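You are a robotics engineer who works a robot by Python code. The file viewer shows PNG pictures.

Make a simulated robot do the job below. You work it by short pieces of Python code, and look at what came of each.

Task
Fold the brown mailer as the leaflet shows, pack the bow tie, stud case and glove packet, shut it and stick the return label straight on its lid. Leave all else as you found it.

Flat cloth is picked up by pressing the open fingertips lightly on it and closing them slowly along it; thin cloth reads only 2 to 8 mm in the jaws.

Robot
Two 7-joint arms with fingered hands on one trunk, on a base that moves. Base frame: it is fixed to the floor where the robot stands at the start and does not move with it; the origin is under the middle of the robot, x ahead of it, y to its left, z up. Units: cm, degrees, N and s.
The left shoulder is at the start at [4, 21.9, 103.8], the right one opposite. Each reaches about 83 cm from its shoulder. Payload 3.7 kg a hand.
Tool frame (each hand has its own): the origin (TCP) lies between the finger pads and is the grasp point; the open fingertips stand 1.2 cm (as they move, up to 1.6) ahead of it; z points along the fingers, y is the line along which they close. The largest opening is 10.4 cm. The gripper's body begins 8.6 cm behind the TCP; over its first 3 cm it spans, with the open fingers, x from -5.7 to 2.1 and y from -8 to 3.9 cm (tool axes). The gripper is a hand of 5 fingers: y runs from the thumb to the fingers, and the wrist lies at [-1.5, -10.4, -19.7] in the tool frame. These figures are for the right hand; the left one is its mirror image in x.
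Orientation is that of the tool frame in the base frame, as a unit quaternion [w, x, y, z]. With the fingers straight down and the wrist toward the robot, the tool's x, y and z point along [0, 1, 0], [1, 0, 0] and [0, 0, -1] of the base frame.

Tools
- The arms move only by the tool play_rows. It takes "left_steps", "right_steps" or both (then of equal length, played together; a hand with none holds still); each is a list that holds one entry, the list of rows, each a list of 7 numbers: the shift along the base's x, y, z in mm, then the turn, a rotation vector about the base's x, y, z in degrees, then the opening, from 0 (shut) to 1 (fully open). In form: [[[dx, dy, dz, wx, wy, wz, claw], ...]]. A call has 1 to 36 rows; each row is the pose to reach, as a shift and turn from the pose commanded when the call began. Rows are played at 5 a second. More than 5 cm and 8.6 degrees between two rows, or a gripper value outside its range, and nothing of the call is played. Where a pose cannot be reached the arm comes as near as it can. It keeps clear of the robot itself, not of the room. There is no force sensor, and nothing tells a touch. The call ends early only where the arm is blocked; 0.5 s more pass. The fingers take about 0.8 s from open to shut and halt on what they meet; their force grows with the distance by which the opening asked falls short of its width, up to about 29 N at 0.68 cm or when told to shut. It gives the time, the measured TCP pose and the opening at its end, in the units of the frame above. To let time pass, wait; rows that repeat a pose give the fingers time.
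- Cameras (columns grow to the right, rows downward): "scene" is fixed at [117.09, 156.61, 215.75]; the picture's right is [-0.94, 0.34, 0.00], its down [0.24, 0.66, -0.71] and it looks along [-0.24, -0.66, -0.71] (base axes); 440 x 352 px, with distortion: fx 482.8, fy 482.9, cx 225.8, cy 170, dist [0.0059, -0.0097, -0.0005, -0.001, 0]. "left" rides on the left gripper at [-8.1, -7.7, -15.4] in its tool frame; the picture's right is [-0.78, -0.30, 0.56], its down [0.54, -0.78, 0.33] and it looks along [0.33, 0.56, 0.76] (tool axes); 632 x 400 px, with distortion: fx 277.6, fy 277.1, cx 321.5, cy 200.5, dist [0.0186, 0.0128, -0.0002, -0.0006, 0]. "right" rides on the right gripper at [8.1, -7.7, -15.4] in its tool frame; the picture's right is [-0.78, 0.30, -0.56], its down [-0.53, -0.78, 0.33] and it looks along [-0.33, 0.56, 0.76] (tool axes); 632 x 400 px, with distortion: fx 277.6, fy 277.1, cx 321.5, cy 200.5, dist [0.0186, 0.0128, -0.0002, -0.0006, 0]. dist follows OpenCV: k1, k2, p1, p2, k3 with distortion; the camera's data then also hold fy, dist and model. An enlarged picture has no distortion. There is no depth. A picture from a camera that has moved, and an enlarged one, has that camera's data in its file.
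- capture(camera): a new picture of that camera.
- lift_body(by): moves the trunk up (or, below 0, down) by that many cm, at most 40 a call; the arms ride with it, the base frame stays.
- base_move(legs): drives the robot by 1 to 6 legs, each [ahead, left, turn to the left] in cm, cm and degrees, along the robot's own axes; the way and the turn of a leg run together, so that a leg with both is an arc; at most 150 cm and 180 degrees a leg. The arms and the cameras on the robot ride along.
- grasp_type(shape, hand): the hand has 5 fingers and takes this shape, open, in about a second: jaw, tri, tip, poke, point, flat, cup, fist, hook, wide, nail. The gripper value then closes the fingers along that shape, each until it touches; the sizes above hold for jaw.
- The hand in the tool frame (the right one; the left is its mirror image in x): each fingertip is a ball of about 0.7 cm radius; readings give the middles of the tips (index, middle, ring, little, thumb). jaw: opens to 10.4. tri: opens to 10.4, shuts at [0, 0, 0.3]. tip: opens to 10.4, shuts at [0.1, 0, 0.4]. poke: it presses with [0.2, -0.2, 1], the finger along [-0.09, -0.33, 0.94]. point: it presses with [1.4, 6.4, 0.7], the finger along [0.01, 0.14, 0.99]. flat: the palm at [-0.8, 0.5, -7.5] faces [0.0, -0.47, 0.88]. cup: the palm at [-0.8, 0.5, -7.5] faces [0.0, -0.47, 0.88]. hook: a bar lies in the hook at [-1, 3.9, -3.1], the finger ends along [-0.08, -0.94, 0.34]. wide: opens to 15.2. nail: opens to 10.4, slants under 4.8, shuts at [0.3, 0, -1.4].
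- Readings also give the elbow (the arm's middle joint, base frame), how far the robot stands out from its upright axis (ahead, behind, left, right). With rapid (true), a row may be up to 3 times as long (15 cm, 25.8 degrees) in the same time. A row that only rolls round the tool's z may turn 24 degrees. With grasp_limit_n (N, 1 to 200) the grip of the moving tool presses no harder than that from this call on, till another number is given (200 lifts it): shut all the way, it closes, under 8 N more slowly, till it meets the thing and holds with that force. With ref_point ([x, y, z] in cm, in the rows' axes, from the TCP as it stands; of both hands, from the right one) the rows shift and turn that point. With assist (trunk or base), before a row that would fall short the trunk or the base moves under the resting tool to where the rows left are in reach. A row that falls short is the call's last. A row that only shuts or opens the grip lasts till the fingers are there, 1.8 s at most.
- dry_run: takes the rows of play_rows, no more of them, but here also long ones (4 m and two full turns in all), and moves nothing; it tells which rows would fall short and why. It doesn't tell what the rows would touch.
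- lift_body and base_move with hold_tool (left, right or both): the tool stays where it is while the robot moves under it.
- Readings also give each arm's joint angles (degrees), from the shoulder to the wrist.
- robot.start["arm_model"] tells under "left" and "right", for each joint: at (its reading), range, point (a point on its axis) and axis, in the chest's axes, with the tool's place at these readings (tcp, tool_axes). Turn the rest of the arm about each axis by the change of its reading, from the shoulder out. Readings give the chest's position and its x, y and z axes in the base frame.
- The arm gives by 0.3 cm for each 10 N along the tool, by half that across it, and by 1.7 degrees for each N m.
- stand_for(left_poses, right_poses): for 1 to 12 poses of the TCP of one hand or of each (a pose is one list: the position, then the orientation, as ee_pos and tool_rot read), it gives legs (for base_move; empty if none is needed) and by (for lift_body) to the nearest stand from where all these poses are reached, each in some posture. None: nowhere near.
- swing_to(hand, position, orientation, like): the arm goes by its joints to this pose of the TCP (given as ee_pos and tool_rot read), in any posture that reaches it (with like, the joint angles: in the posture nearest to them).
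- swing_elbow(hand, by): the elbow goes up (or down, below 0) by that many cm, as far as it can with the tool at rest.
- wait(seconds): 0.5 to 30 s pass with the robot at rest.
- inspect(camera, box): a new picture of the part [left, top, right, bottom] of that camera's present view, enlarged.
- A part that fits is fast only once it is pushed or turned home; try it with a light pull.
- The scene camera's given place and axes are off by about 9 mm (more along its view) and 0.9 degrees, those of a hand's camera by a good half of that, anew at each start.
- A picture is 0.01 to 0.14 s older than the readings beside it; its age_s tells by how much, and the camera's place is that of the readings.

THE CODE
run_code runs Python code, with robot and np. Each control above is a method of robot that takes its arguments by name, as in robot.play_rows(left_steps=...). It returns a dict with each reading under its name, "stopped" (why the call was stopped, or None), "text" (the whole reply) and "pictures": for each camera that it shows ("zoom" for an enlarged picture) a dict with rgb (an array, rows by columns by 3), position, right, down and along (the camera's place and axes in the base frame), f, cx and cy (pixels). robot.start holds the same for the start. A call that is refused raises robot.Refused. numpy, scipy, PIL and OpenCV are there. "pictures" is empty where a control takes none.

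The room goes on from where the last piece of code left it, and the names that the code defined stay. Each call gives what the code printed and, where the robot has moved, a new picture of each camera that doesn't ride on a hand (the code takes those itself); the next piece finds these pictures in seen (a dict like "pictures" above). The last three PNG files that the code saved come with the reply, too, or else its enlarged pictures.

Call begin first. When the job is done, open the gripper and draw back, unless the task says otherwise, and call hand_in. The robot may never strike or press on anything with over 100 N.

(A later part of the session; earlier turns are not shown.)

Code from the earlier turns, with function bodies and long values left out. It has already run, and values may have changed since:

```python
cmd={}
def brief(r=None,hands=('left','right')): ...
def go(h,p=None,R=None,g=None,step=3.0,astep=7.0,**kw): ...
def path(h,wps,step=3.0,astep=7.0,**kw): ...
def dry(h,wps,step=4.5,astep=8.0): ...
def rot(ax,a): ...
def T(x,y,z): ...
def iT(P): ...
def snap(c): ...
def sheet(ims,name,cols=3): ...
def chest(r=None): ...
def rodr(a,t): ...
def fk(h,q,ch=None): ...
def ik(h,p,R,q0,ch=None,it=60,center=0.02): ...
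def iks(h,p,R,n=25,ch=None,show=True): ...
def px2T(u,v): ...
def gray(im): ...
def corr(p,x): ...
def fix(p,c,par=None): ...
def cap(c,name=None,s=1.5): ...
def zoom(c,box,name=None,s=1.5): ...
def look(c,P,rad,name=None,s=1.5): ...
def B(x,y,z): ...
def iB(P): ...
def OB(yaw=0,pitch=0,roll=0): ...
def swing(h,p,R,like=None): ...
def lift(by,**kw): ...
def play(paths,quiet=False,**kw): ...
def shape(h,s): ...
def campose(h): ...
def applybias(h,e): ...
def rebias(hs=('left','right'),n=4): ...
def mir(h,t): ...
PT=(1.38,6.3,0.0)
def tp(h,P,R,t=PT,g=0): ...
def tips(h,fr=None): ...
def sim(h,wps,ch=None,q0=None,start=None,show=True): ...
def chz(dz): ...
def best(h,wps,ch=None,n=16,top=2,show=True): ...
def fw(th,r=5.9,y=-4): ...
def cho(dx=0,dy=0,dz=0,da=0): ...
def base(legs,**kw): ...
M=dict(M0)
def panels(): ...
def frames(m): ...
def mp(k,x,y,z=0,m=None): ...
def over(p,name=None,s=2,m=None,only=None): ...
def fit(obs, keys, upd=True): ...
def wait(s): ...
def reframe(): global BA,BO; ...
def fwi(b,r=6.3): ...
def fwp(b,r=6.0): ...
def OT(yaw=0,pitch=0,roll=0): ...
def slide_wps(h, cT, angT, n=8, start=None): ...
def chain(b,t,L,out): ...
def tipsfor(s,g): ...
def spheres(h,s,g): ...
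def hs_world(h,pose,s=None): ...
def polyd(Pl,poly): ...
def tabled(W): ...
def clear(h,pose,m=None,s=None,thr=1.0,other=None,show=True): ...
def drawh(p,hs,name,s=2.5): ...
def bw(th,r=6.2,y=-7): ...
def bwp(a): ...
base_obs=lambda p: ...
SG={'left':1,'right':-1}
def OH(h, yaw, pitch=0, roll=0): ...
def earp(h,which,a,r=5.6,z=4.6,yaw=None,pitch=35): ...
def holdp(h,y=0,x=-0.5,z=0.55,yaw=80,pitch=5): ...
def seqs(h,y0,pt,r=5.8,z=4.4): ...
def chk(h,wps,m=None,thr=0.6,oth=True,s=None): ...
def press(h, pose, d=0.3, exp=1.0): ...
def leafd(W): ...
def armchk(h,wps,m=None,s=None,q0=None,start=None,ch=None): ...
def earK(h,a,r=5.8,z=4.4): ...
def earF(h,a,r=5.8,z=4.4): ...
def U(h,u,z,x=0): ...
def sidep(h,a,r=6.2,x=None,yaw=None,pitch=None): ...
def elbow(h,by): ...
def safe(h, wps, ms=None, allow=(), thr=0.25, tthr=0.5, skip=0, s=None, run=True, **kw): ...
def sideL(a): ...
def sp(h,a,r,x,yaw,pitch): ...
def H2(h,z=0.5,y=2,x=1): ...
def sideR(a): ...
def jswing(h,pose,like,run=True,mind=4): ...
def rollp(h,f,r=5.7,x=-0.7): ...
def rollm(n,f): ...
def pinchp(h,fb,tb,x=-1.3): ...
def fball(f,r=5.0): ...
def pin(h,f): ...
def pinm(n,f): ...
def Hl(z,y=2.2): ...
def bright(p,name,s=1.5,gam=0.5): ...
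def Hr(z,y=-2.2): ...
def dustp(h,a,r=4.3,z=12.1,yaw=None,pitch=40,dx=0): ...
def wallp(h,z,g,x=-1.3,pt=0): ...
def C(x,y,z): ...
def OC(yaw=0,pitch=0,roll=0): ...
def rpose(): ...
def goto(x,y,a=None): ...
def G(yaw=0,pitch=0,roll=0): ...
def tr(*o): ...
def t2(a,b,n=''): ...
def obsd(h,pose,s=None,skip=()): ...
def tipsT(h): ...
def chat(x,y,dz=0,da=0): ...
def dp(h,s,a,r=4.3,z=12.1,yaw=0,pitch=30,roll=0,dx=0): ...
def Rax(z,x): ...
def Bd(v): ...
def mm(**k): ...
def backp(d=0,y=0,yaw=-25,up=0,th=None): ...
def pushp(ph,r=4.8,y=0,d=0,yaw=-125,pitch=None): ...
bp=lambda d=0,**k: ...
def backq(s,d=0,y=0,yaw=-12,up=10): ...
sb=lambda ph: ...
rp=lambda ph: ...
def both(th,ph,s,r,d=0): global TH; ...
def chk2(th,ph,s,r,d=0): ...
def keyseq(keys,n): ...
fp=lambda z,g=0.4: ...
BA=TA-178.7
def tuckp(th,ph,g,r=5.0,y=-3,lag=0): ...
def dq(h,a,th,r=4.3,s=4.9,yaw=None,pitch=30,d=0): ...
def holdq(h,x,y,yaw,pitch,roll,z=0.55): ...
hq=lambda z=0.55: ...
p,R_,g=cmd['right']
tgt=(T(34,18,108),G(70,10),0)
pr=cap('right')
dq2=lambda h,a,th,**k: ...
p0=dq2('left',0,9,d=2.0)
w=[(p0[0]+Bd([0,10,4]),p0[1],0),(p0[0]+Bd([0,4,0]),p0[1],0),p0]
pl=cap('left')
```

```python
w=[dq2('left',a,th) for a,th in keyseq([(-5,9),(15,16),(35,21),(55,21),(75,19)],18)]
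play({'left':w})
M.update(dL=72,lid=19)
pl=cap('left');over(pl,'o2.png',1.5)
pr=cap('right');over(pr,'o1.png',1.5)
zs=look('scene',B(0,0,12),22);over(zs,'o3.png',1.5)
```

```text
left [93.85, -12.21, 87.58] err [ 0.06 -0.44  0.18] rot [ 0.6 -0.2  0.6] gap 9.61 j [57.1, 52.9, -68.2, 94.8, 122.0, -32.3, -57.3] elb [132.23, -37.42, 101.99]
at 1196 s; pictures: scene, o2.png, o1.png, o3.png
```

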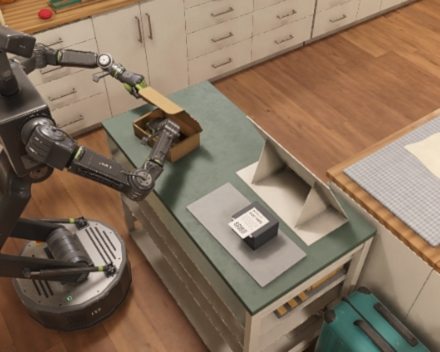

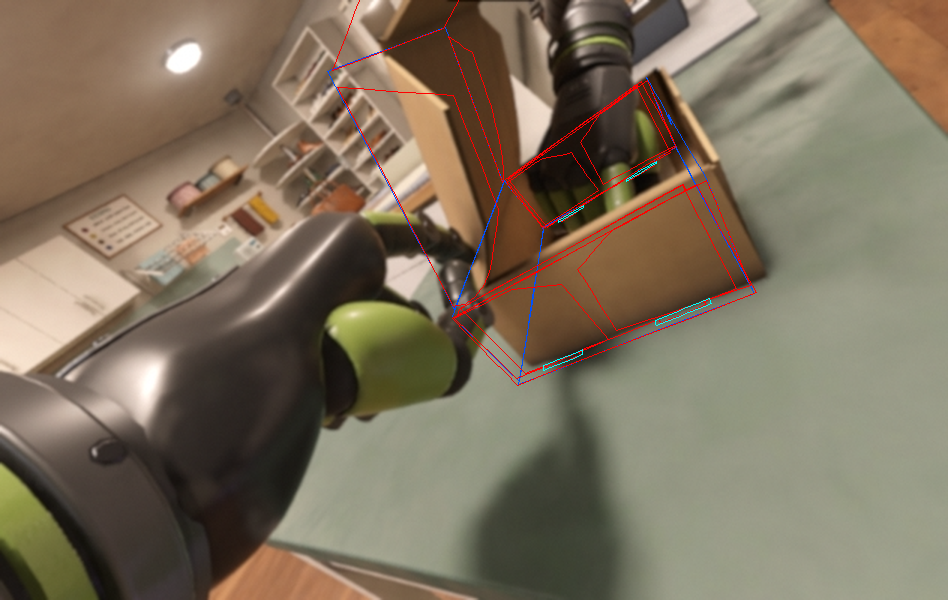

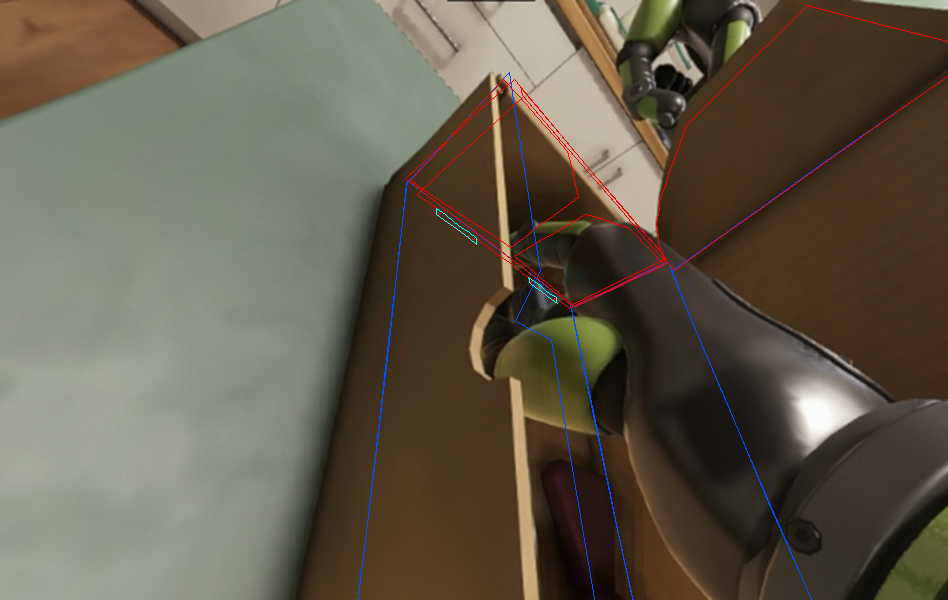

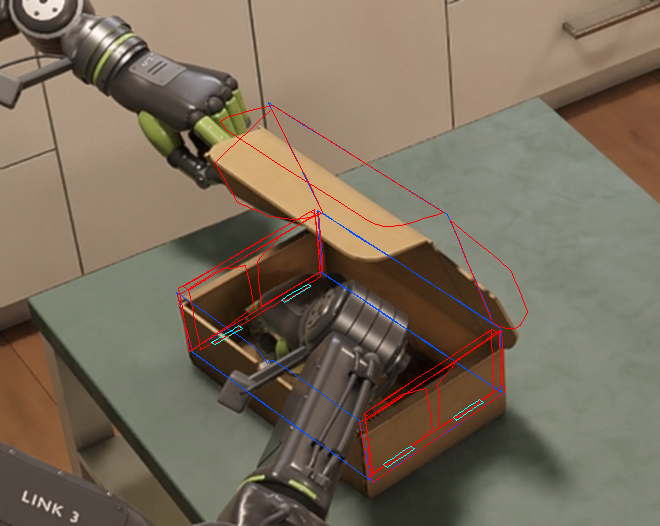

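```python
M.update(x=-0.5,y=-0.5,yaw=-1,lid=33,dL=45,z=0.01,rx=0.1,ry=0.1)
ob=[(pl,1.5,661,69,'F',-14.7,-11.55),(pl,1.5,716,163,'F',-14.7,11.55),(pl,1.5,767,274,'base',-7.65,11.95),(pl,1.5,532,366,'base',7.65,11.95),(pl,1.5,445,106,'dL',26.5,17),(pl,1.5,386,56,'dL',28.6,10.8),(zs,1.5,372,497,'base',-7.65,-11.95),(zs,1.5,507,408,'base',7.65,-11.95),(zs,1.5,430,242,'tuck',29.3,-10.35),(zs,1.5,262,128,'tuck',29.3,10.35),(zs,1.5,356,257,'tuck',35.3,-9.8),(zs,1.5,182,301,'F',-14.7,11.55),(pr,1.5,494,76,'F',-14.7,11.55),(pr,1.5,385,186,'base',-7.65,11.95)]
fit(ob,['x','y','yaw','F','lid','tuck','dL','z','rx','ry'])
over(pl,'o2.png',1.5);over(zs,'o3.png',1.5)
R_,t_=frames(M)['dL']
print([np.round((T(*p)-t_)@R_,2) for p in tipsT('left')[[0,4]]], iB(T(*tipsT('right')[0])))
z4=look('left',B(5,11,9),7,'z4.png')
```

```text
{'x': -1.15, 'y': -1.37, 'yaw': -1.46, 'F': 88.35, 'lid': 23.81, 'tuck': 54.24, 'dL': 38.44, 'z': 0.01, 'rx': -0.33, 'ry': -1.4} res [-2. -3.  0. -2.  2.  3. -3. -1.  1.  2. -0. -1. -2.  3. -1. -0. -3. -2. -2.  1.  8.  1. -3.  3.  2.  2.  2. -1.]
[array([19.3 , 14.93, -0.7 ]), array([20.32, 18.69, -2.48])] [-2.23  8.86  1.06]
at 1196 s; pictures: o2.png, o3.png, z4.png
```

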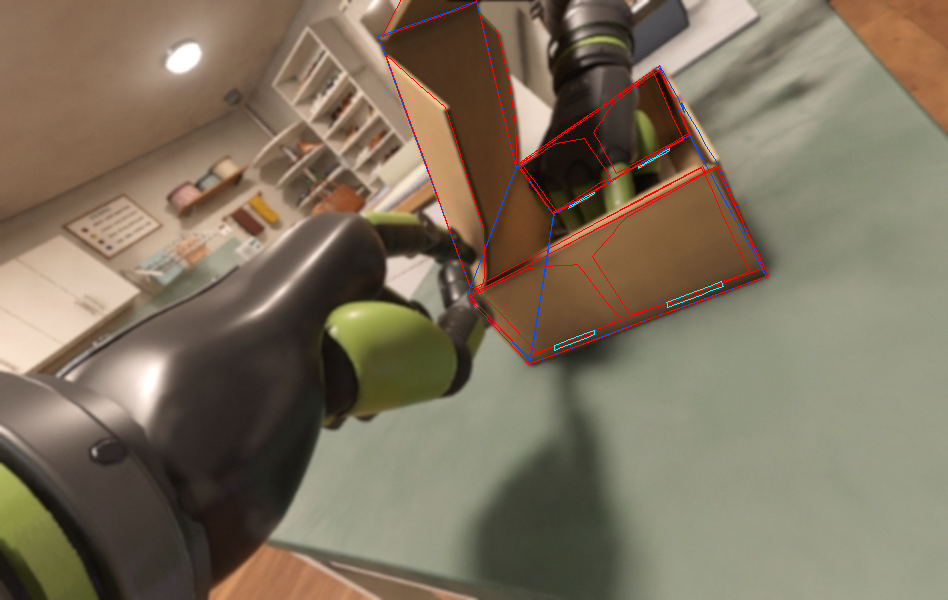

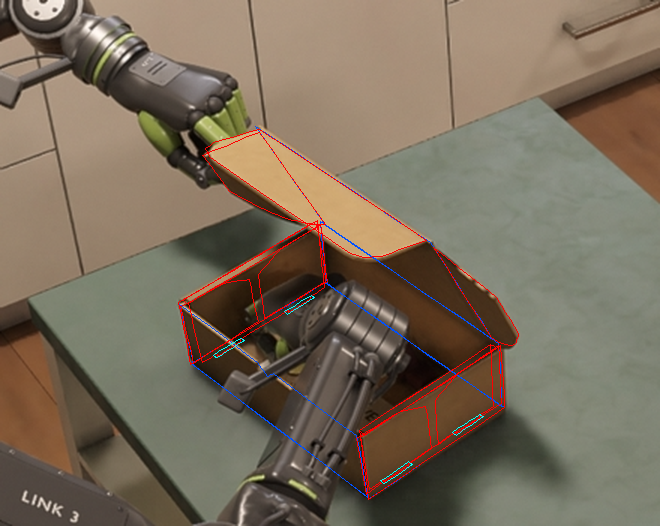

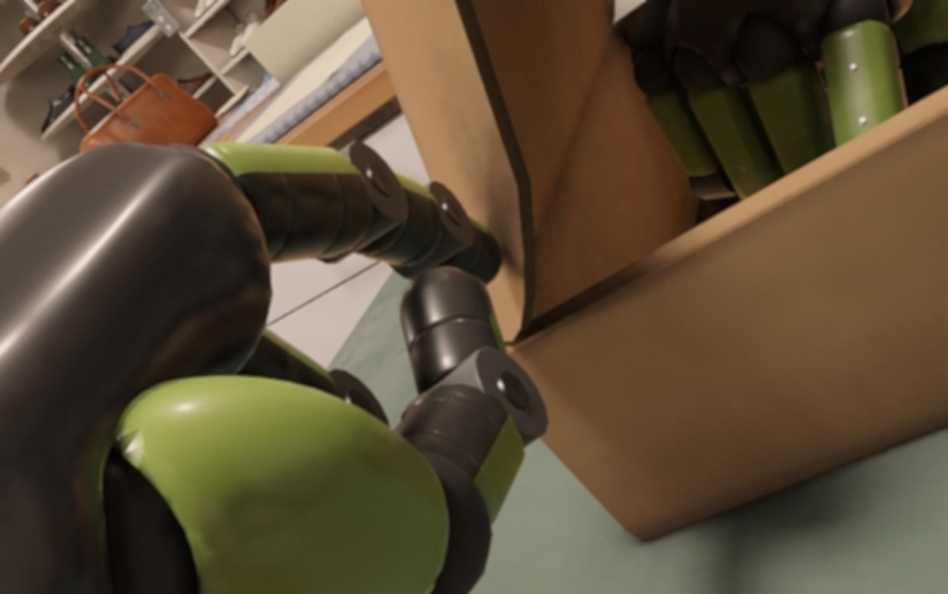

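```python
M.update(z=0,rx=0,ry=0);reframe()
p,R_,g=cmd['right'];go('right',p+np.array([0,0,-0.2]))
ks=[(40,20,4.2,4.7,84),(42,10,4.2,5.0,84),(56,7,3.9,5.3,82),(72,6,3.7,5.6,79)]
w=[dq('left',a,th,r=r,s=s,yaw=yw) for a,th,r,s,yw in keyseq(ks,13)]
print(iB(w[0][0]),iB(cmd['left'][0]))
play({'left':w})
M.update(dL=68,lid=10)
pl=cap('left');over(pl,'o2.png',1.5)
zs=look('scene',B(0,0,12),22);over(zs,'o3.png',1.5)
z4=look('left',B(5,11,9),7,'z4.png')
```

```text
B at T [18.78 -1.94 80.  ] ang -168.54652201208162
right [91.61, 4.44, 79.62] err [ 0.11 -0.09  0.69] rot [-0.5 -0.3  0. ] gap 0.02 j [49.5, 35.4, -59.3, 87.6, 94.9, -52.2, -61.1] elb [106.75, 43.82, 95.93]
[ 5.14 20.1   7.92] [ 3.75 19.73  7.4 ]
left [92.47, -11.14, 89.51] err [-0.15 -0.34  0.08] rot [ 0.1 -0.5  0.5] gap 9.61 j [60.7, 50.0, -68.3, 91.9, 121.8, -36.4, -56.3] elb [130.16, -37.13, 102.74]
at 1200 s; pictures: scene, o2.png, o3.png, z4.png
```

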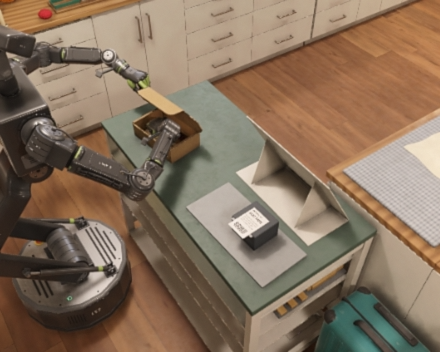

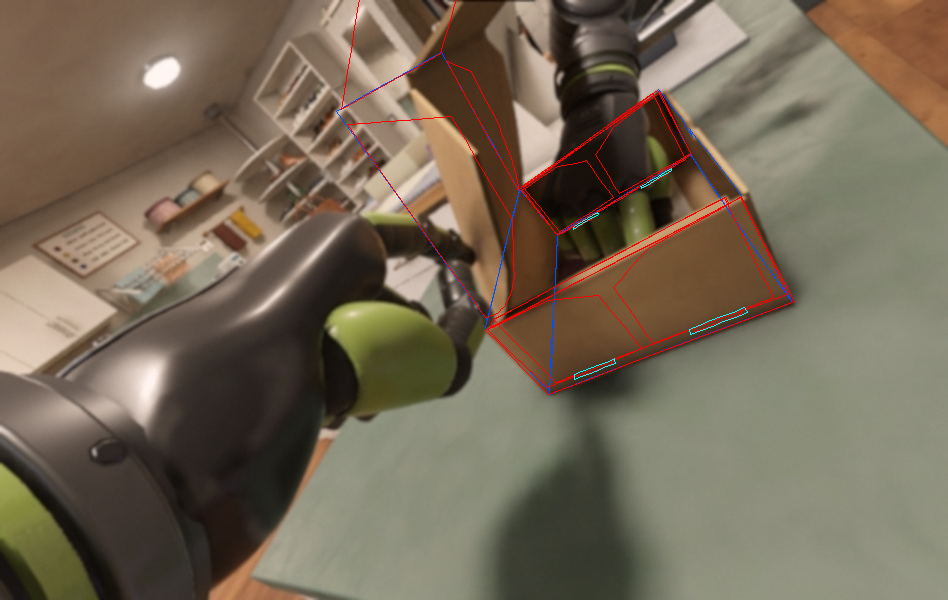

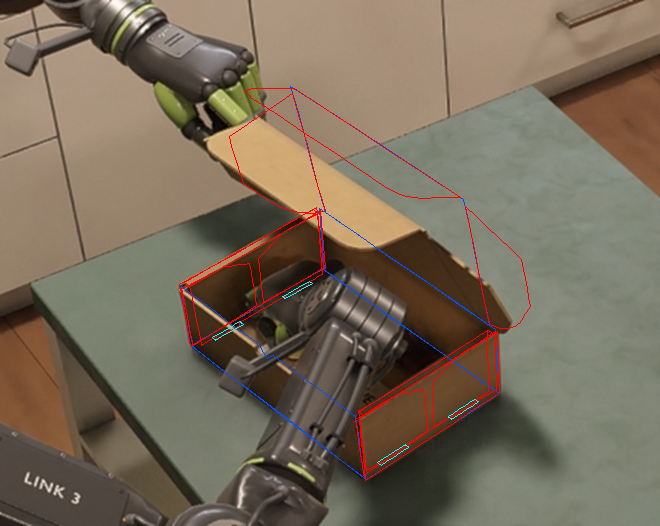

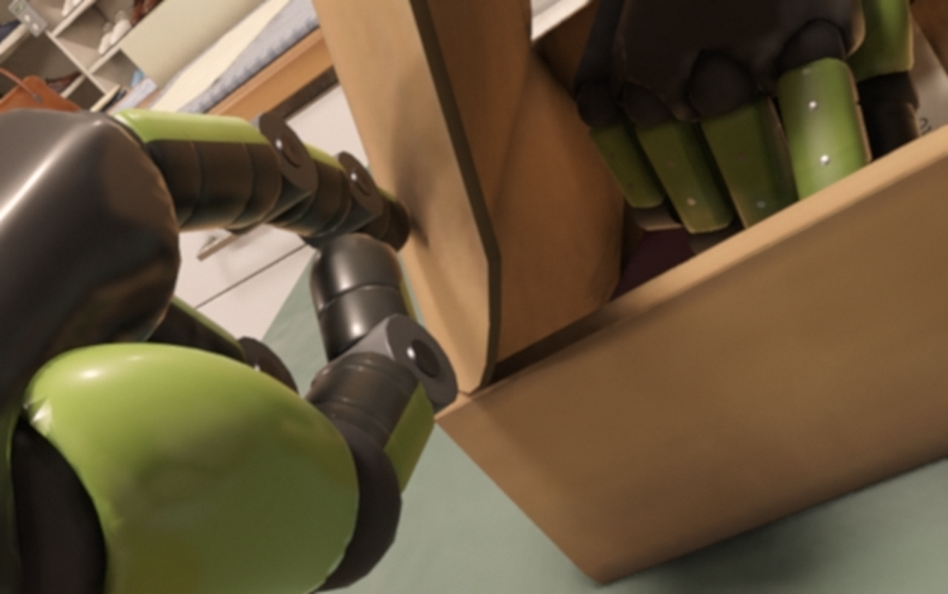

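```python
p,R_,g=cmd['left']
path('left',[(p+Bd([1.5,3,0]),R_,0),(p+Bd([2,11,2]),R_,0)],step=1.2)
M.update(dL=10,lid=12)
pl=cap('left');over(pl,'o2.png',1.5)
zs=look('scene',B(0,0,12),22);over(zs,'o3.png',1.5)
def lidp(th,d=0,y=7,s=11.5,yaw=35,pitch=None):
    m=mm(lid=th);P=mp('lid',14.6+s,y,0.87+d,m);return tp('left',P,OH('left',yaw,np.interp(th,[-55,12],[35,65]) if pitch is None else pitch))
for th in (12,-10,-30,-55):
    print(th,clear('left',lidp(th),mm(lid=th),thr=1.5,other=(tuple(cmd['right']),),show=False)[:6])
sim('left',[lidp(12,6),lidp(12),lidp(-20),lidp(-55)])
```

```text
left [95.54, -21.62, 91.41] err [-0.   -0.03 -0.02] rot [-0.1 -0.2  0.1] gap 0.0 j [58.0, 59.4, -60.7, 85.4, 134.0, -50.9, -69.8] elb [134.75, -39.23, 104.2]
12 [(0.0, 'lid', 'idxTIP'), (0.3, 'lid', 'idx2'), (1.1, 'dL', 'lit1')]
-10 [(0.0, 'lid', 'idxTIP'), (0.4, 'lid', 'idx2'), (0.7, 'dL', 'lit1'), (1.1, 'dL', 'ring1')]
-30 [(-0.0, 'lid', 'idxTIP'), (0.5, 'lid', 'idx2'), (0.8, 'dL', 'lit1'), (0.9, 'dL', 'ring1'), (1.5, 'dL', 'mid1')]
-55 [(-0.0, 'lid', 'idxTIP'), (0.6, 'lid', 'idx2'), (0.8, 'dL', 'ring1'), (1.1, 'dL', 'lit1'), (1.3, 'dL', 'mid1')]
[ 43.  37. -85. 119. 120.  58. -79.] e 0.0 m 25 elb [ 49. -50.  93.] wr [ 43. -21.  90.]
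[ 43.  36. -75. 111. 123.  47. -77.] e 0.0 m 33 elb [ 49. -49.  93.] wr [ 37. -22.  92.]
[ 62.  38. -83. 108. 155.  44. -87.] e 0.0 m 9 elb [ 44. -50. 101.] wr [ 32. -24.  98.]
[ 100.   28. -127.   96.  163.   38.  -59.] e 4.0 m 1 elb [ 39. -46. 116.] wr [ 26. -25. 101.]
at 1202 s; pictures: scene, o2.png, o3.png
```

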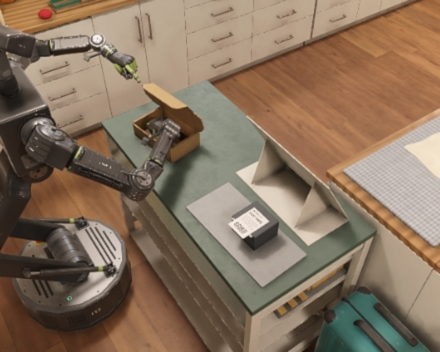

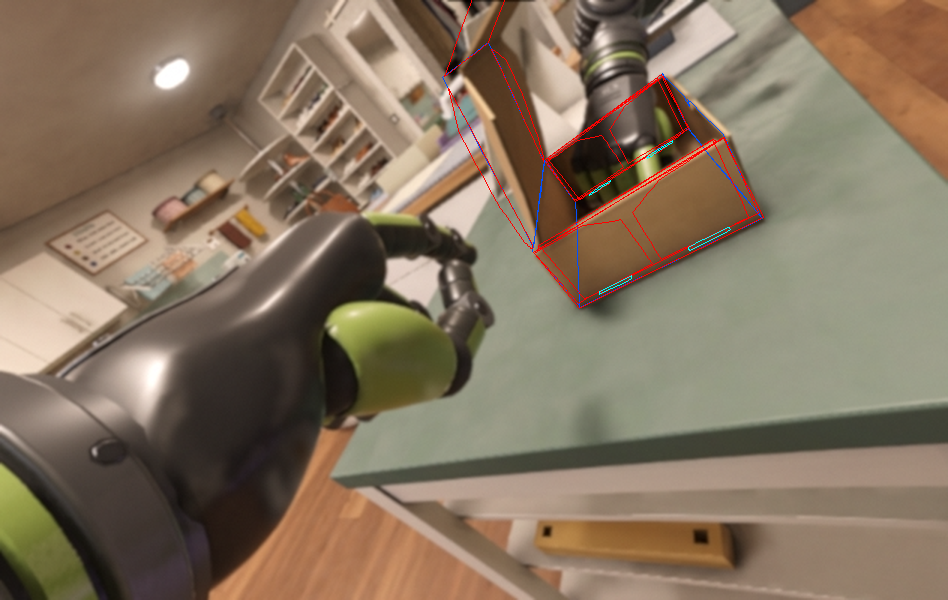

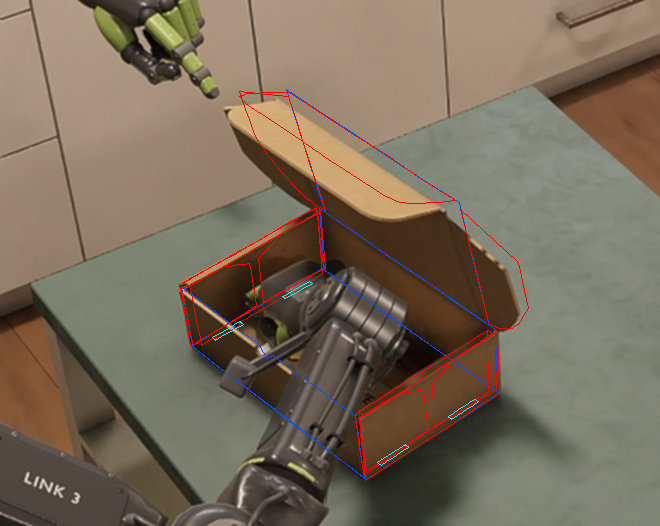

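```python
M.update(lid=19,dL=12)
fit([(zs,1.5,442,211,'tuck',29.3,-10.35),(zs,1.5,275,99,'tuck',29.3,10.35),(zs,1.5,372,218,'tuck',35.3,-9.8),(pl,1.5,460,69,'tuck',29.3,10.35),(pl,1.5,492,119,'dL',26.5,17),(pl,1.5,464,83,'dL',28.6,10.8)],['lid','tuck','dL'])
def lidp(th,d=0,y=10.7,s=10.5,yaw=35,pitch=None):
    m=mm(lid=th);P=mp('lid',14.6+s,y,0.9+d,m);return tp('left',P,OH('left',yaw,np.interp(th,[-55,20],[25,42]) if pitch is None else pitch))
for yaw in (20,35):
  for th in (19,0,-30,-55):
    print(yaw,th,clear('left',lidp(th,yaw=yaw),mm(lid=th,dL=8),thr=1.5,other=(tuple(cmd['right']),),show=False)[:6])
  sim('left',[lidp(19,6,y=15,yaw=yaw),lidp(19,yaw=yaw),lidp(-20,yaw=yaw),lidp(-55,yaw=yaw)])
```

```text
{'lid': 17.52, 'tuck': 54.9, 'dL': 19.25} res [ 1.  1.  2.  3. 11.  2.  2. -2. -0. -0.  1. -4.]
20 19 [(0.1, 'dL', 'idx2'), (0.1, 'dL', 'idxTIP'), (0.1, 'lid', 'idxTIP'), (0.2, 'lid', 'idx2'), (1.4, 'tuck', 'idx1')]
20 0 [(0.1, 'dL', 'idxTIP'), (0.1, 'lid', 'idxTIP'), (0.3, 'dL', 'idx2'), (0.3, 'lid', 'idx2')]
20 -30 [(0.0, 'dL', 'idxTIP'), (0.0, 'lid', 'idxTIP'), (0.5, 'dL', 'idx2'), (0.5, 'lid', 'idx2')]
20 -55 [(0.0, 'dL', 'idxTIP'), (0.0, 'lid', 'idxTIP'), (0.6, 'dL', 'idx2'), (0.6, 'lid', 'idx2')]
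[  6.  24. -41. 140. -27. -66.  43.] e 0.0 m 4 elb [ 63. -44.  84.] wr [ 49. -23.  99.]
[ 19.  16. -41. 128. -22. -67.  40.] e 0.0 m 16 elb [ 56. -40.  84.] wr [ 42. -20. 101.]
[ 33.  16. -37. 117.  -4. -73.  36.] e 0.0 m 27 elb [ 49. -40.  88.] wr [ 34. -21. 105.]
[ 41.  17. -38. 103.   6. -71.  35.] e 0.0 m 40 elb [ 46. -40.  90.] wr [ 28. -22. 105.]
35 19 [(0.1, 'dL', 'idx2'), (0.1, 'dL', 'idxTIP'), (0.1, 'lid', 'idx2'), (0.1, 'lid', 'idxTIP'), (1.5, 'dL', 'ring1')]
35 0 [(0.0, 'dL', 'idxTIP'), (0.1, 'lid', 'idxTIP'), (0.2, 'dL', 'idx2'), (0.3, 'lid', 'idx2'), (1.5, 'dL', 'ring1')]
35 -30 [(0.0, 'dL', 'idxTIP'), (0.0, 'lid', 'idxTIP'), (0.4, 'dL', 'idx2'), (0.5, 'lid', 'idx2'), (1.4, 'dL', 'ring1')]
35 -55 [(0.0, 'dL', 'idxTIP'), (0.0, 'lid', 'idxTIP'), (0.6, 'dL', 'idx2'), (0.6, 'lid', 'idx2'), (1.3, 'dL', 'ring1'), (1.5, 'dL', 'mid1')]
[  6.  37. -32. 139.  -2. -48.  37.] e 0.0 m 5 elb [ 63. -50.  87.] wr [ 46. -29.  99.]
[ 21.  29. -37. 127.   2. -51.  35.] e 0.0 m 17 elb [ 56. -46.  87.] wr [ 40. -26. 101.]
[ 38.  30. -39. 114.  20. -57.  30.] e 0.0 m 30 elb [ 49. -47.  91.] wr [ 32. -27. 105.]
[ 46.  29. -43.  99.  30. -56.  25.] e 0.0 m 45 elb [ 46. -46.  94.] wr [ 26. -28. 105.]
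at 1202 s; pictures: none, as the robot has not moved
```

```python
lp=lambda th,**k: lidp(th,yaw=42,**k)
a=lp(18,d=4.5,y=22,pitch=32);b=lp(18,d=3.5,y=12,pitch=36);c=lp(18,d=1.0,pitch=38)
w=[(a[0]+np.array([0,0,1.5]),a[1],0),b,c]
sim('left',w)
safe('left',w)
w=[lp(th,pitch=np.interp(th,[-55,18],[25,38])) for th in np.linspace(18,-56,20)]
dry('left',w[::3])
play({'left':w})
M.update(lid=-53)
pl=cap('left');over(pl,'o2.png',1.5)
zs=look('scene',B(4,0,12),24);over(zs,'o3.png',1.5)
```

```text
[ 34.  74. -48. 138.  25. -34.  52.] e 0.0 m 6 elb [ 61. -62. 105.] wr [ 43. -38. 105.]
[ 35.  48. -52. 132.  11. -49.  49.] e 0.0 m 12 elb [ 54. -54.  95.] wr [ 41. -29. 102.]
[ 37.  45. -52. 127.  11. -46.  48.] e 0.0 m 17 elb [ 52. -53.  95.] wr [ 38. -28. 102.]
left [94.86, -5.98, 93.13] err [-0.13  0.03  0.23] rot [ 0.1 -0.2 -0. ] gap 0.0 j [46.9, 48.3, -63.0, 126.7, 6.8, -45.1, 58.6] elb [131.99, -35.83, 98.04]
every row is in reach
left fingertips at the last pose, as now bent (base frame): [[79.1, -8.7, 94.2], [86.8, -13.5, 96.4], [86.8, -15.1, 96.8], [86.7, -16.3, 97.1], [83.1, -9.6, 95.2]]
left [83.71, -11.73, 91.24] err [-0.11  0.15  0.27] rot [-0.2  0.1 -0.1] gap 0.0 j [68.5, 40.7, -74.3, 95.4, 42.6, -36.4, 35.9] elb [125.03, -34.56, 103.53]
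at 1210 s; pictures: scene, o2.png, o3.png
```

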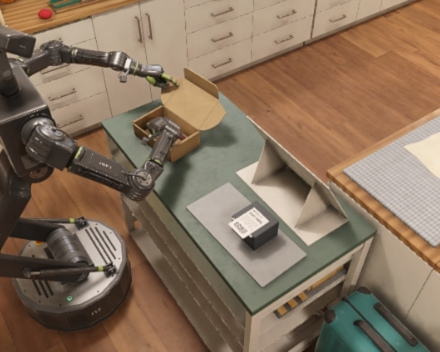

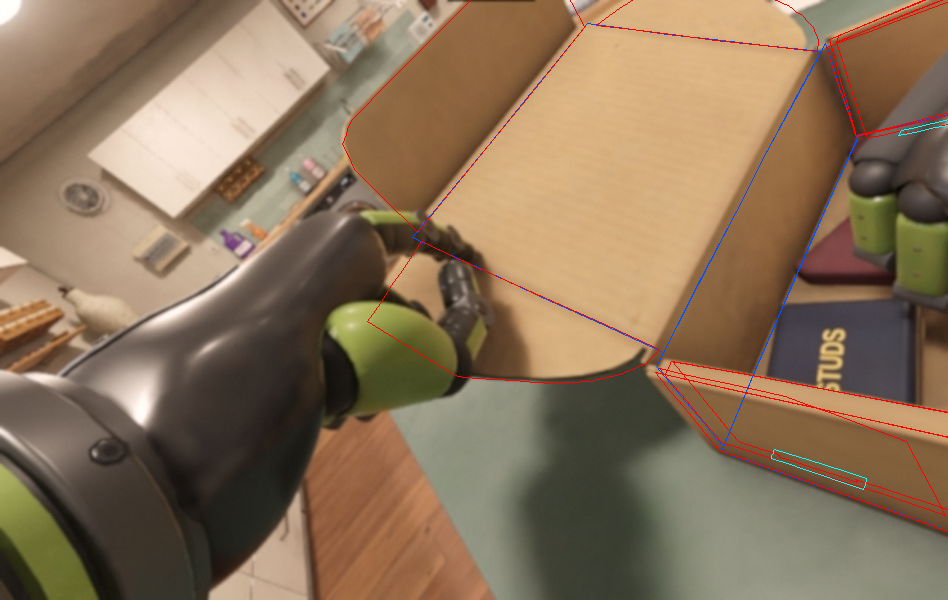

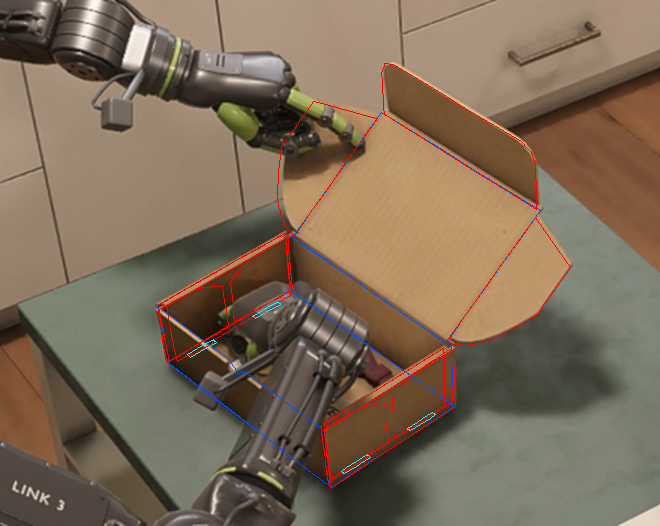

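```python
w=[lp(th,pitch=np.interp(th,[-55,18],[25,38])) for th in np.linspace(-54,-12,10)]
play({'left':w})
M.update(lid=-22)
a=lp(-12,d=2.5,y=23,pitch=30)
safe('left',[lp(-12,d=2,pitch=32),a],allow=('idx',),skip=1)
pl=cap('left');over(pl,'o2.png',1.5)
zs=look('scene',B(4,0,12),24);over(zs,'o3.png',1.5)
```

```text
left [89.69, -8.91, 94.36] err [ 0.13 -0.06  0.09] rot [ 0.3 -0.1  0.1] gap 0.0 j [59.4, 46.5, -66.3, 114.8, 25.6, -42.2, 49.4] elb [129.17, -35.82, 101.47]
left [97.25, -18.91, 95.07] err [ 0.07  0.04 -0.03] rot [0.1 0.  0.4] gap 0.0 j [60.0, 71.1, -67.2, 123.3, 41.7, -29.6, 41.2] elb [140.34, -40.83, 107.39]
at 1214 s; pictures: scene, o2.png, o3.png
```

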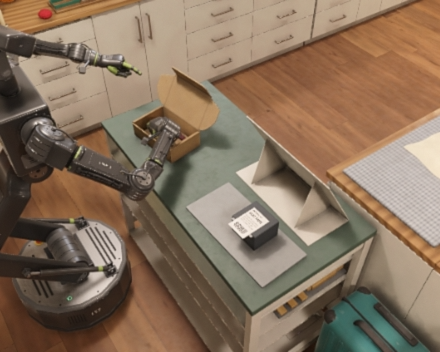

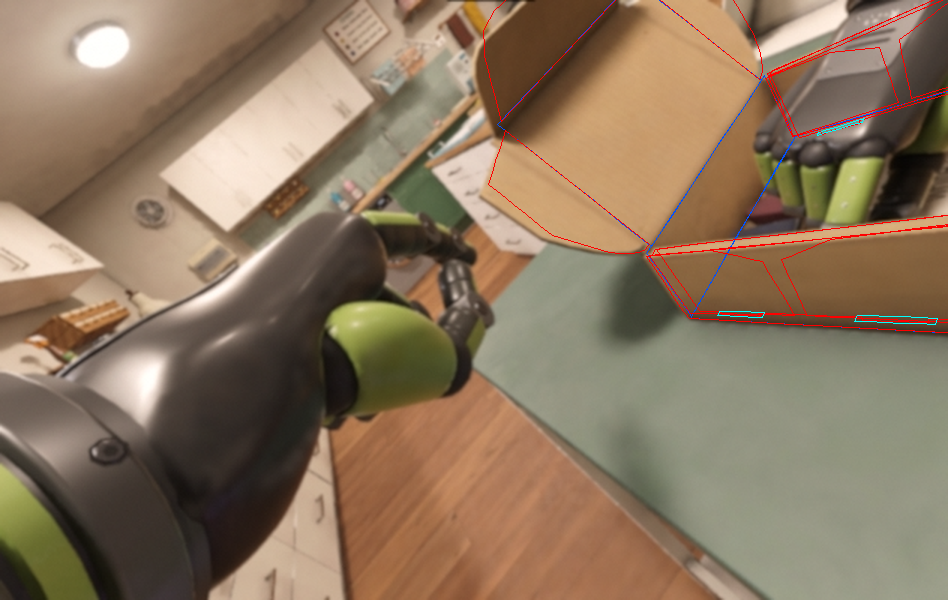

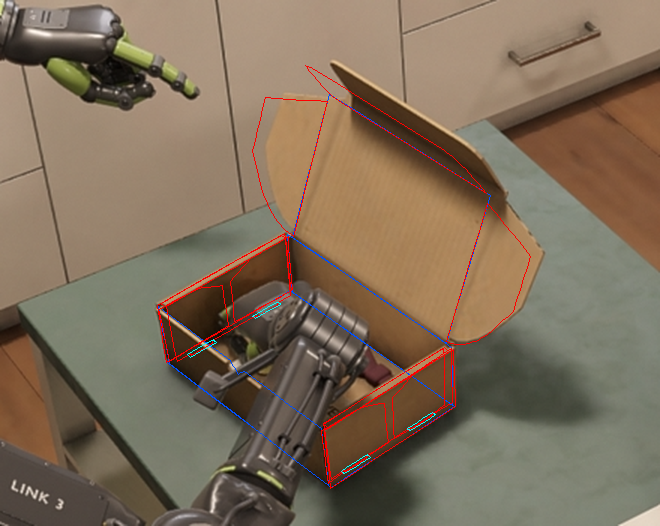

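```python
M.update(lid=-32)
fit([(zs,1.5,507,200,'tuck',29.3,-10.35),(zs,1.5,351,100,'tuck',29.3,10.35),(zs,1.5,333,62,'tuck',35.3,9.8),(zs,1.5,544,256,'dR',26.5,-17),(zs,1.5,286,93,'dL',26.5,17),(pl,1.5,495,131,'tuck',29.3,10.35),(pl,1.5,481,196,'dL',26.5,17)],['lid','tuck','dL'])
def dq3(h,a,th,r=4.0,s=4.6,yaw=90,pitch=30,roll=0,d=0):
    k='dL' if h=='left' else 'dR';m=mm(lid=th,**{k:a});P=mp(k,14.6+s,SG[h]*(10.75+r),-0.88-d,m)
    return tp(h,P,rot('z',BA)@rot('y',roll)@rot('z',-BA)@OH(h,yaw,pitch))
for yaw,pt,rl in ((90,30,0),(85,40,0),(85,30,15),(80,35,20),(90,45,0)):
    p0=dq3('left',M['dL'],M['lid'],yaw=yaw,pitch=pt,roll=rl,d=0.8);print(yaw,pt,rl,clear('left',p0,thr=1.2,show=False)[:4]);sim('left',[p0],q0=[60,40,-55,70,125,-60,-70],start=list(p0))
for a,th,yaw in ((60,-8,80),(90,-14,72),(126,-26,58)):
    p0=dq3('left',a,th,yaw=yaw);m=mm(lid=th,dL=a);print(a,clear('left',p0,m,thr=1.2,other=(tuple(cmd['right']),),show=False)[:4],[c for c in clear('right',cmd['right'],m,thr=2,show=False) if c[1] in('dL','lid','tuck')][:3])
```

```text
{'lid': -30.85, 'tuck': 55.06, 'dL': 18.08} res [-4. -6. -2. -2. -3. -3. -0. -0. -5.  2.  1. 10. -1.  2.]
90 30 0 [(-0.2, 'dL', 'idx1'), (0.9, 'dL', 'idxTIP')]
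[ 59.  30. -47.  52. 118. -71. -79.] e 0.0 m 44 elb [ 43. -47.  99.] wr [ 14. -43. 100.]
85 40 0 [(0.1, 'dL', 'idx1'), (0.9, 'dL', 'idxTIP')]
[ 50.  30. -38.  57. 122. -66. -82.] e 0.0 m 42 elb [ 45. -47.  96.] wr [ 16. -44.  95.]
85 30 15 [(0.4, 'dL', 'idx1'), (0.9, 'dL', 'idxTIP')]
[ 60.  30. -49.  51. 120. -72. -64.] e 0.0 m 43 elb [ 43. -47. 100.] wr [ 13. -43.  99.]
80 35 20 [(0.6, 'dL', 'idx1'), (0.9, 'dL', 'idxTIP')]
[ 54.  33. -47.  59. 121. -65. -57.] e 0.0 m 43 elb [ 45. -48.  98.] wr [ 16. -44.  98.]
90 45 0 [(0.3, 'dL', 'idx1'), (0.9, 'dL', 'idxTIP')]
[ 53.  24. -36.  42. 125. -76. -92.] e 0.0 m 39 elb [ 43. -44.  96.] wr [ 14. -45.  93.]
60 [(0.1, 'dL', 'idxTIP'), (0.2, 'dL', 'idx2')] []
90 [(0.1, 'dL', 'idxTIP'), (0.2, 'dL', 'idx2')] []
126 [(0.0, 'dL', 'idxTIP'), (0.4, 'dL', 'idx2')] []
at 1214 s; pictures: none, as the robot has not moved
```

```python
p0=dq3('left',18,-31,s=4.8,yaw=86,pitch=38,roll=15,d=1.2)
w=[(p0[0]+Bd([-4,12,6]),OH('left',70,33),0),(p0[0]+Bd([1,7,2]),p0[1],0),p0]
sim('left',w)
safe('left',w)
rebias('left',2)
ks=[(18,-31,86,38,15),(30,-18,86,36,10),(48,-10,84,33,4),(70,-12,79,30,0),(95,-19,71,30,0)]
w=[dq3('left',a,th,s=4.8,yaw=yw,pitch=pt,roll=rl) for a,th,yw,pt,rl in keyseq(ks,21)]
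dry('left',w[::4])
play({'left':w})
M.update(dL=92,lid=-15)
pl=cap('left');over(pl,'o2.png',1.5)
zs=look('scene',B(4,0,12),24);over(zs,'o3.png',1.5)
```

```text
[ 46.  64. -47.  90. 131. -45. -65.] e 0.0 m 33 elb [ 56. -60. 103.] wr [ 27. -52. 104.]
[ 56.  30. -30.  41. 115. -85. -72.] e 0.0 m 30 elb [ 43. -47.  99.] wr [ 14. -52.  98.]
[ 52.  23. -25.  47. 107. -79. -68.] e 0.0 m 36 elb [ 43. -44.  96.] wr [ 14. -44.  96.]
left [87.35, -15.3, 87.01] err [-0.16  0.03  0.13] rot [0.1 0.  0.1] gap 0.0 j [61.4, 31.9, -60.6, 47.6, 139.5, -67.5, -75.5] elb [122.9, -31.19, 100.27]
bias left [-0.13 -0.01  0.03 -0.03  0.04  0.27]
every row is in reach
left fingertips at the last pose, as now bent (base frame): [[88.5, -4.9, 93.2], [93.1, -13.0, 94.7], [92.3, -14.3, 95.0], [91.6, -15.4, 95.3], [91.7, -7.7, 93.9]]
left [91.41, -9.95, 90.03] err [ 0.11 -0.14  0.01] rot [ 0.4 -0.2 -0.2] gap 0.0 j [65.3, 50.7, -75.5, 97.0, 111.5, -25.4, -40.8] elb [129.88, -37.46, 104.06]
at 1223 s; pictures: scene, o2.png, o3.png
```

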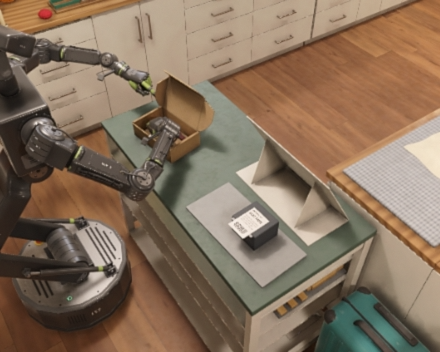

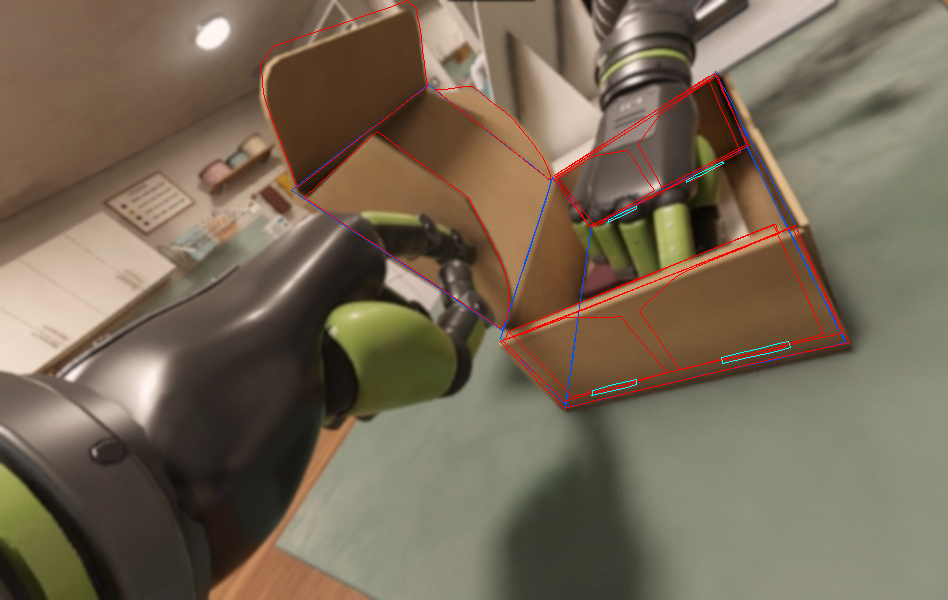

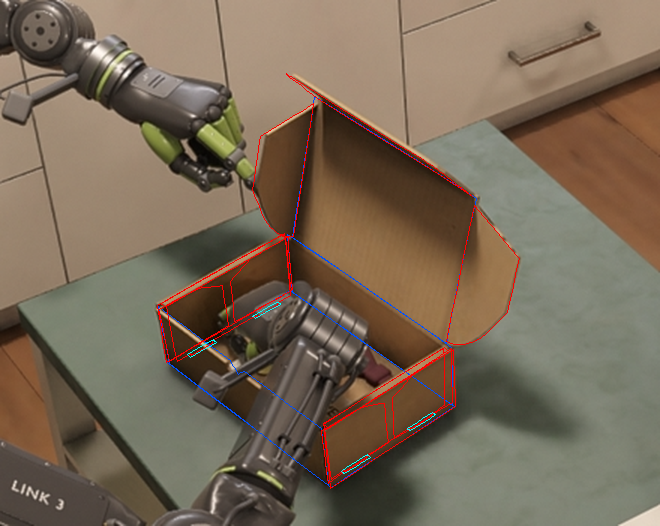

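```python
ks=[(95,-19,71,30,0),(110,-21,66,30,0),(125,-25,61,30,0)]
w=[dq3('left',a,th,s=4.8,yaw=yw,pitch=pt,roll=rl) for a,th,yw,pt,rl in keyseq(ks,8)]
play({'left':w[1:]})
pl0=cap('left');over(pl0,'o1.png',1.5,mm(dL=122,lid=-24))
play({'left':w[::-1][1:]+[dq3('left',85,-19,s=4.8,yaw=71),dq3('left',85,-19,s=4.8,yaw=71,d=1.5),dq3('left',85,-19,s=4.8,yaw=71,d=3)]})
M.update(dL=90,lid=-24)
pl=cap('left');over(pl,'o2.png',1.5)
zs=look('scene',B(4,0,12),24);over(zs,'o3.png',1.5)
```

```text
left [90.46, -7.72, 89.97] err [ 0.06  0.   -0.11] rot [ 0.2  0.1 -0.2] gap 9.6 j [71.7, 49.5, -85.7, 104.2, 62.9, -16.9, 14.4] elb [128.91, -37.26, 105.29]
left [92.57, -13.14, 89.88] err [0.04 0.16 0.01] rot [-0.1 -0.1 -0.2] gap 9.6 j [65.7, 55.1, -75.9, 96.9, 119.9, -26.9, -49.1] elb [131.98, -38.13, 104.76]
at 1227 s; pictures: scene, o1.png, o2.png, o3.png
```

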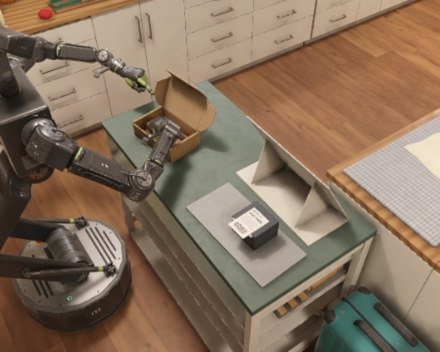

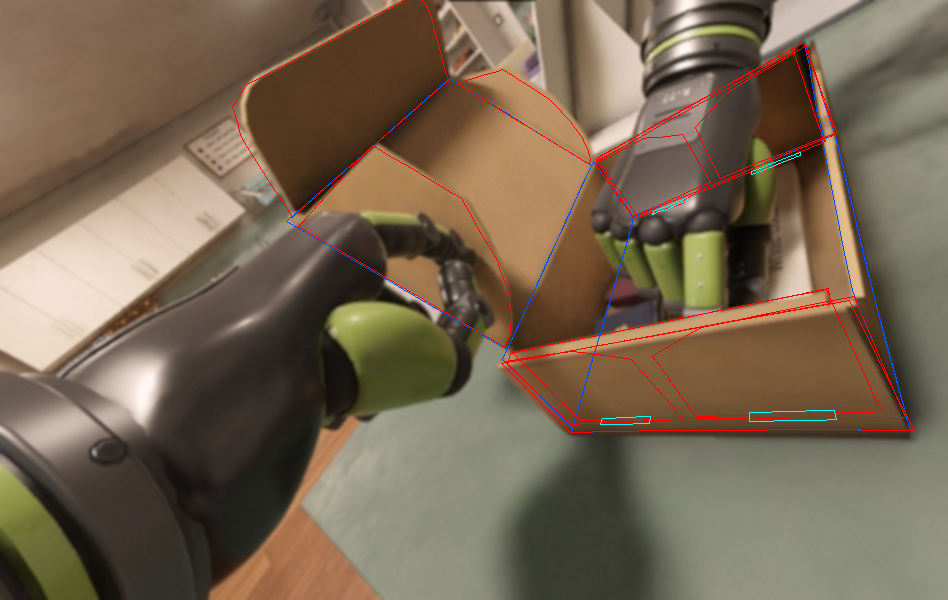

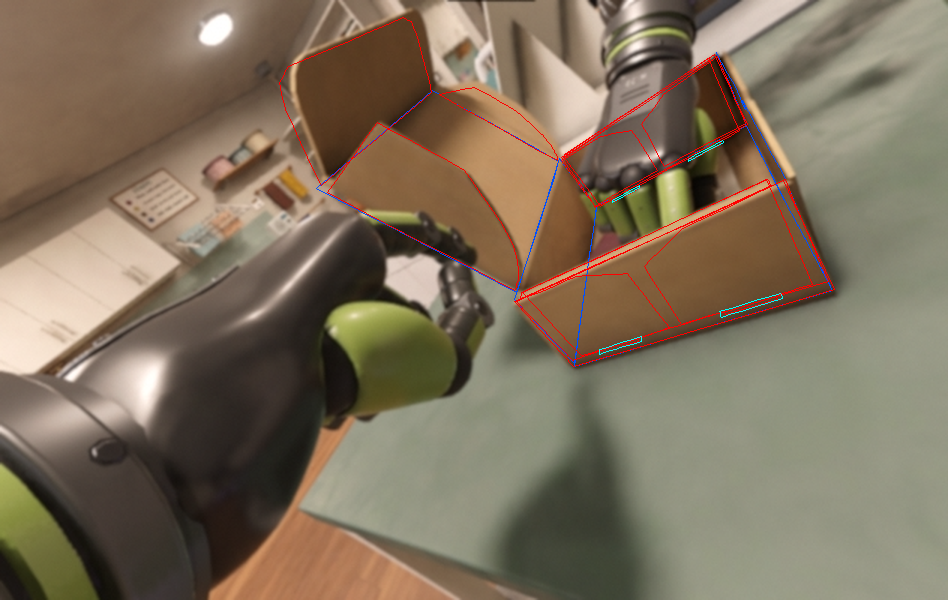

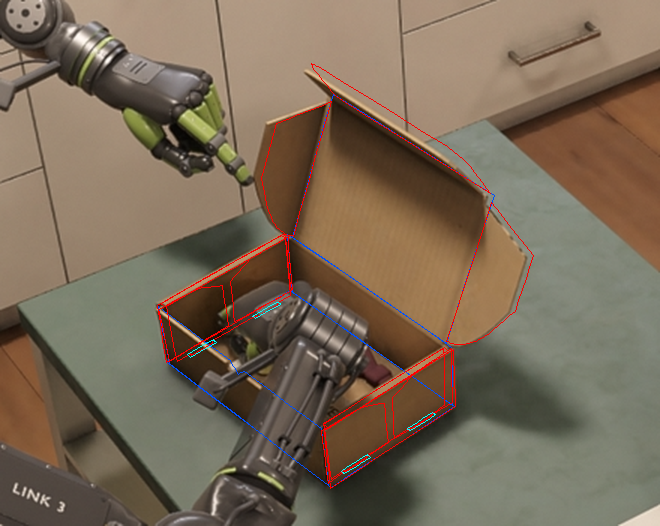

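```python
fit([(zs,1.5,487,198,'tuck',29.3,-10.35),(zs,1.5,306,72,'tuck',35.3,9.8),(zs,1.5,527,256,'dR',26.5,-17),(zs,1.5,268,122,'dL',26.5,17),(zs,1.5,254,175,'dL',21.1,17),(zs,1.5,326,102,'dL',28.6,10.8),(pl,1.5,325,180,'tuck',29.3,10.35),(pl,1.5,379,122,'dL',26.5,17),(pl,1.5,464,169,'dL',21.1,17),(pl,1.5,292,66,'tuck',35.3,9.8)],['lid','tuck','dL'])
```

```text
{'lid': -21.59, 'tuck': 59.75, 'dL': 84.45} res [-1. -4. -5. -2.  3.  0. -0.  2.  1.  3.  0.  0. -3. -2. -1. -1.  3.  5. -1.  5.]
at 1227 s; pictures: none, as the robot has not moved
```

```python
ks=[(85,-20,72,30,0),(110,-21,66,30,0),(133,-25,57,30,0)]
w=[dq3('left',a,th,s=4.8,yaw=yw,pitch=pt,roll=rl) for a,th,yw,pt,rl in keyseq(ks,11)]
print(clear('left',w[-1],mm(lid=-25,dL=133),thr=1.2,other=(tuple(cmd['right']),),show=False)[:4],[c for c in clear('right',cmd['right'],mm(lid=-22,dL=133),thr=2,show=False) if c[1] in('dL','lid','tuck')][:3])
play({'left':[dq3('left',85,-20,s=4.8,yaw=72,d=1.2)]+w+[w[-1]]*2+w[::-1][1:]+[dq3('left',85,-20,s=4.8,yaw=72,d=1.5),dq3('left',85,-20,s=4.8,yaw=72,d=3)]})
M.update(dL=93)
pl=cap('left');over(pl,'o2.png',1.5)
zs=look('scene',B(4,0,12),24);over(zs,'o3.png',1.5)
```

```text
[(0.0, 'dL', 'idxTIP'), (0.4, 'dL', 'idx2')] []
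left [92.4, -13.3, 89.73] err [ 0.05  0.09 -0.17] rot [-0.  -0.4 -0. ] gap 0.0 j [66.4, 54.7, -76.4, 95.3, 123.0, -28.4, -52.2] elb [131.58, -38.48, 104.62]
at 1233 s; pictures: scene, o2.png, o3.png
```

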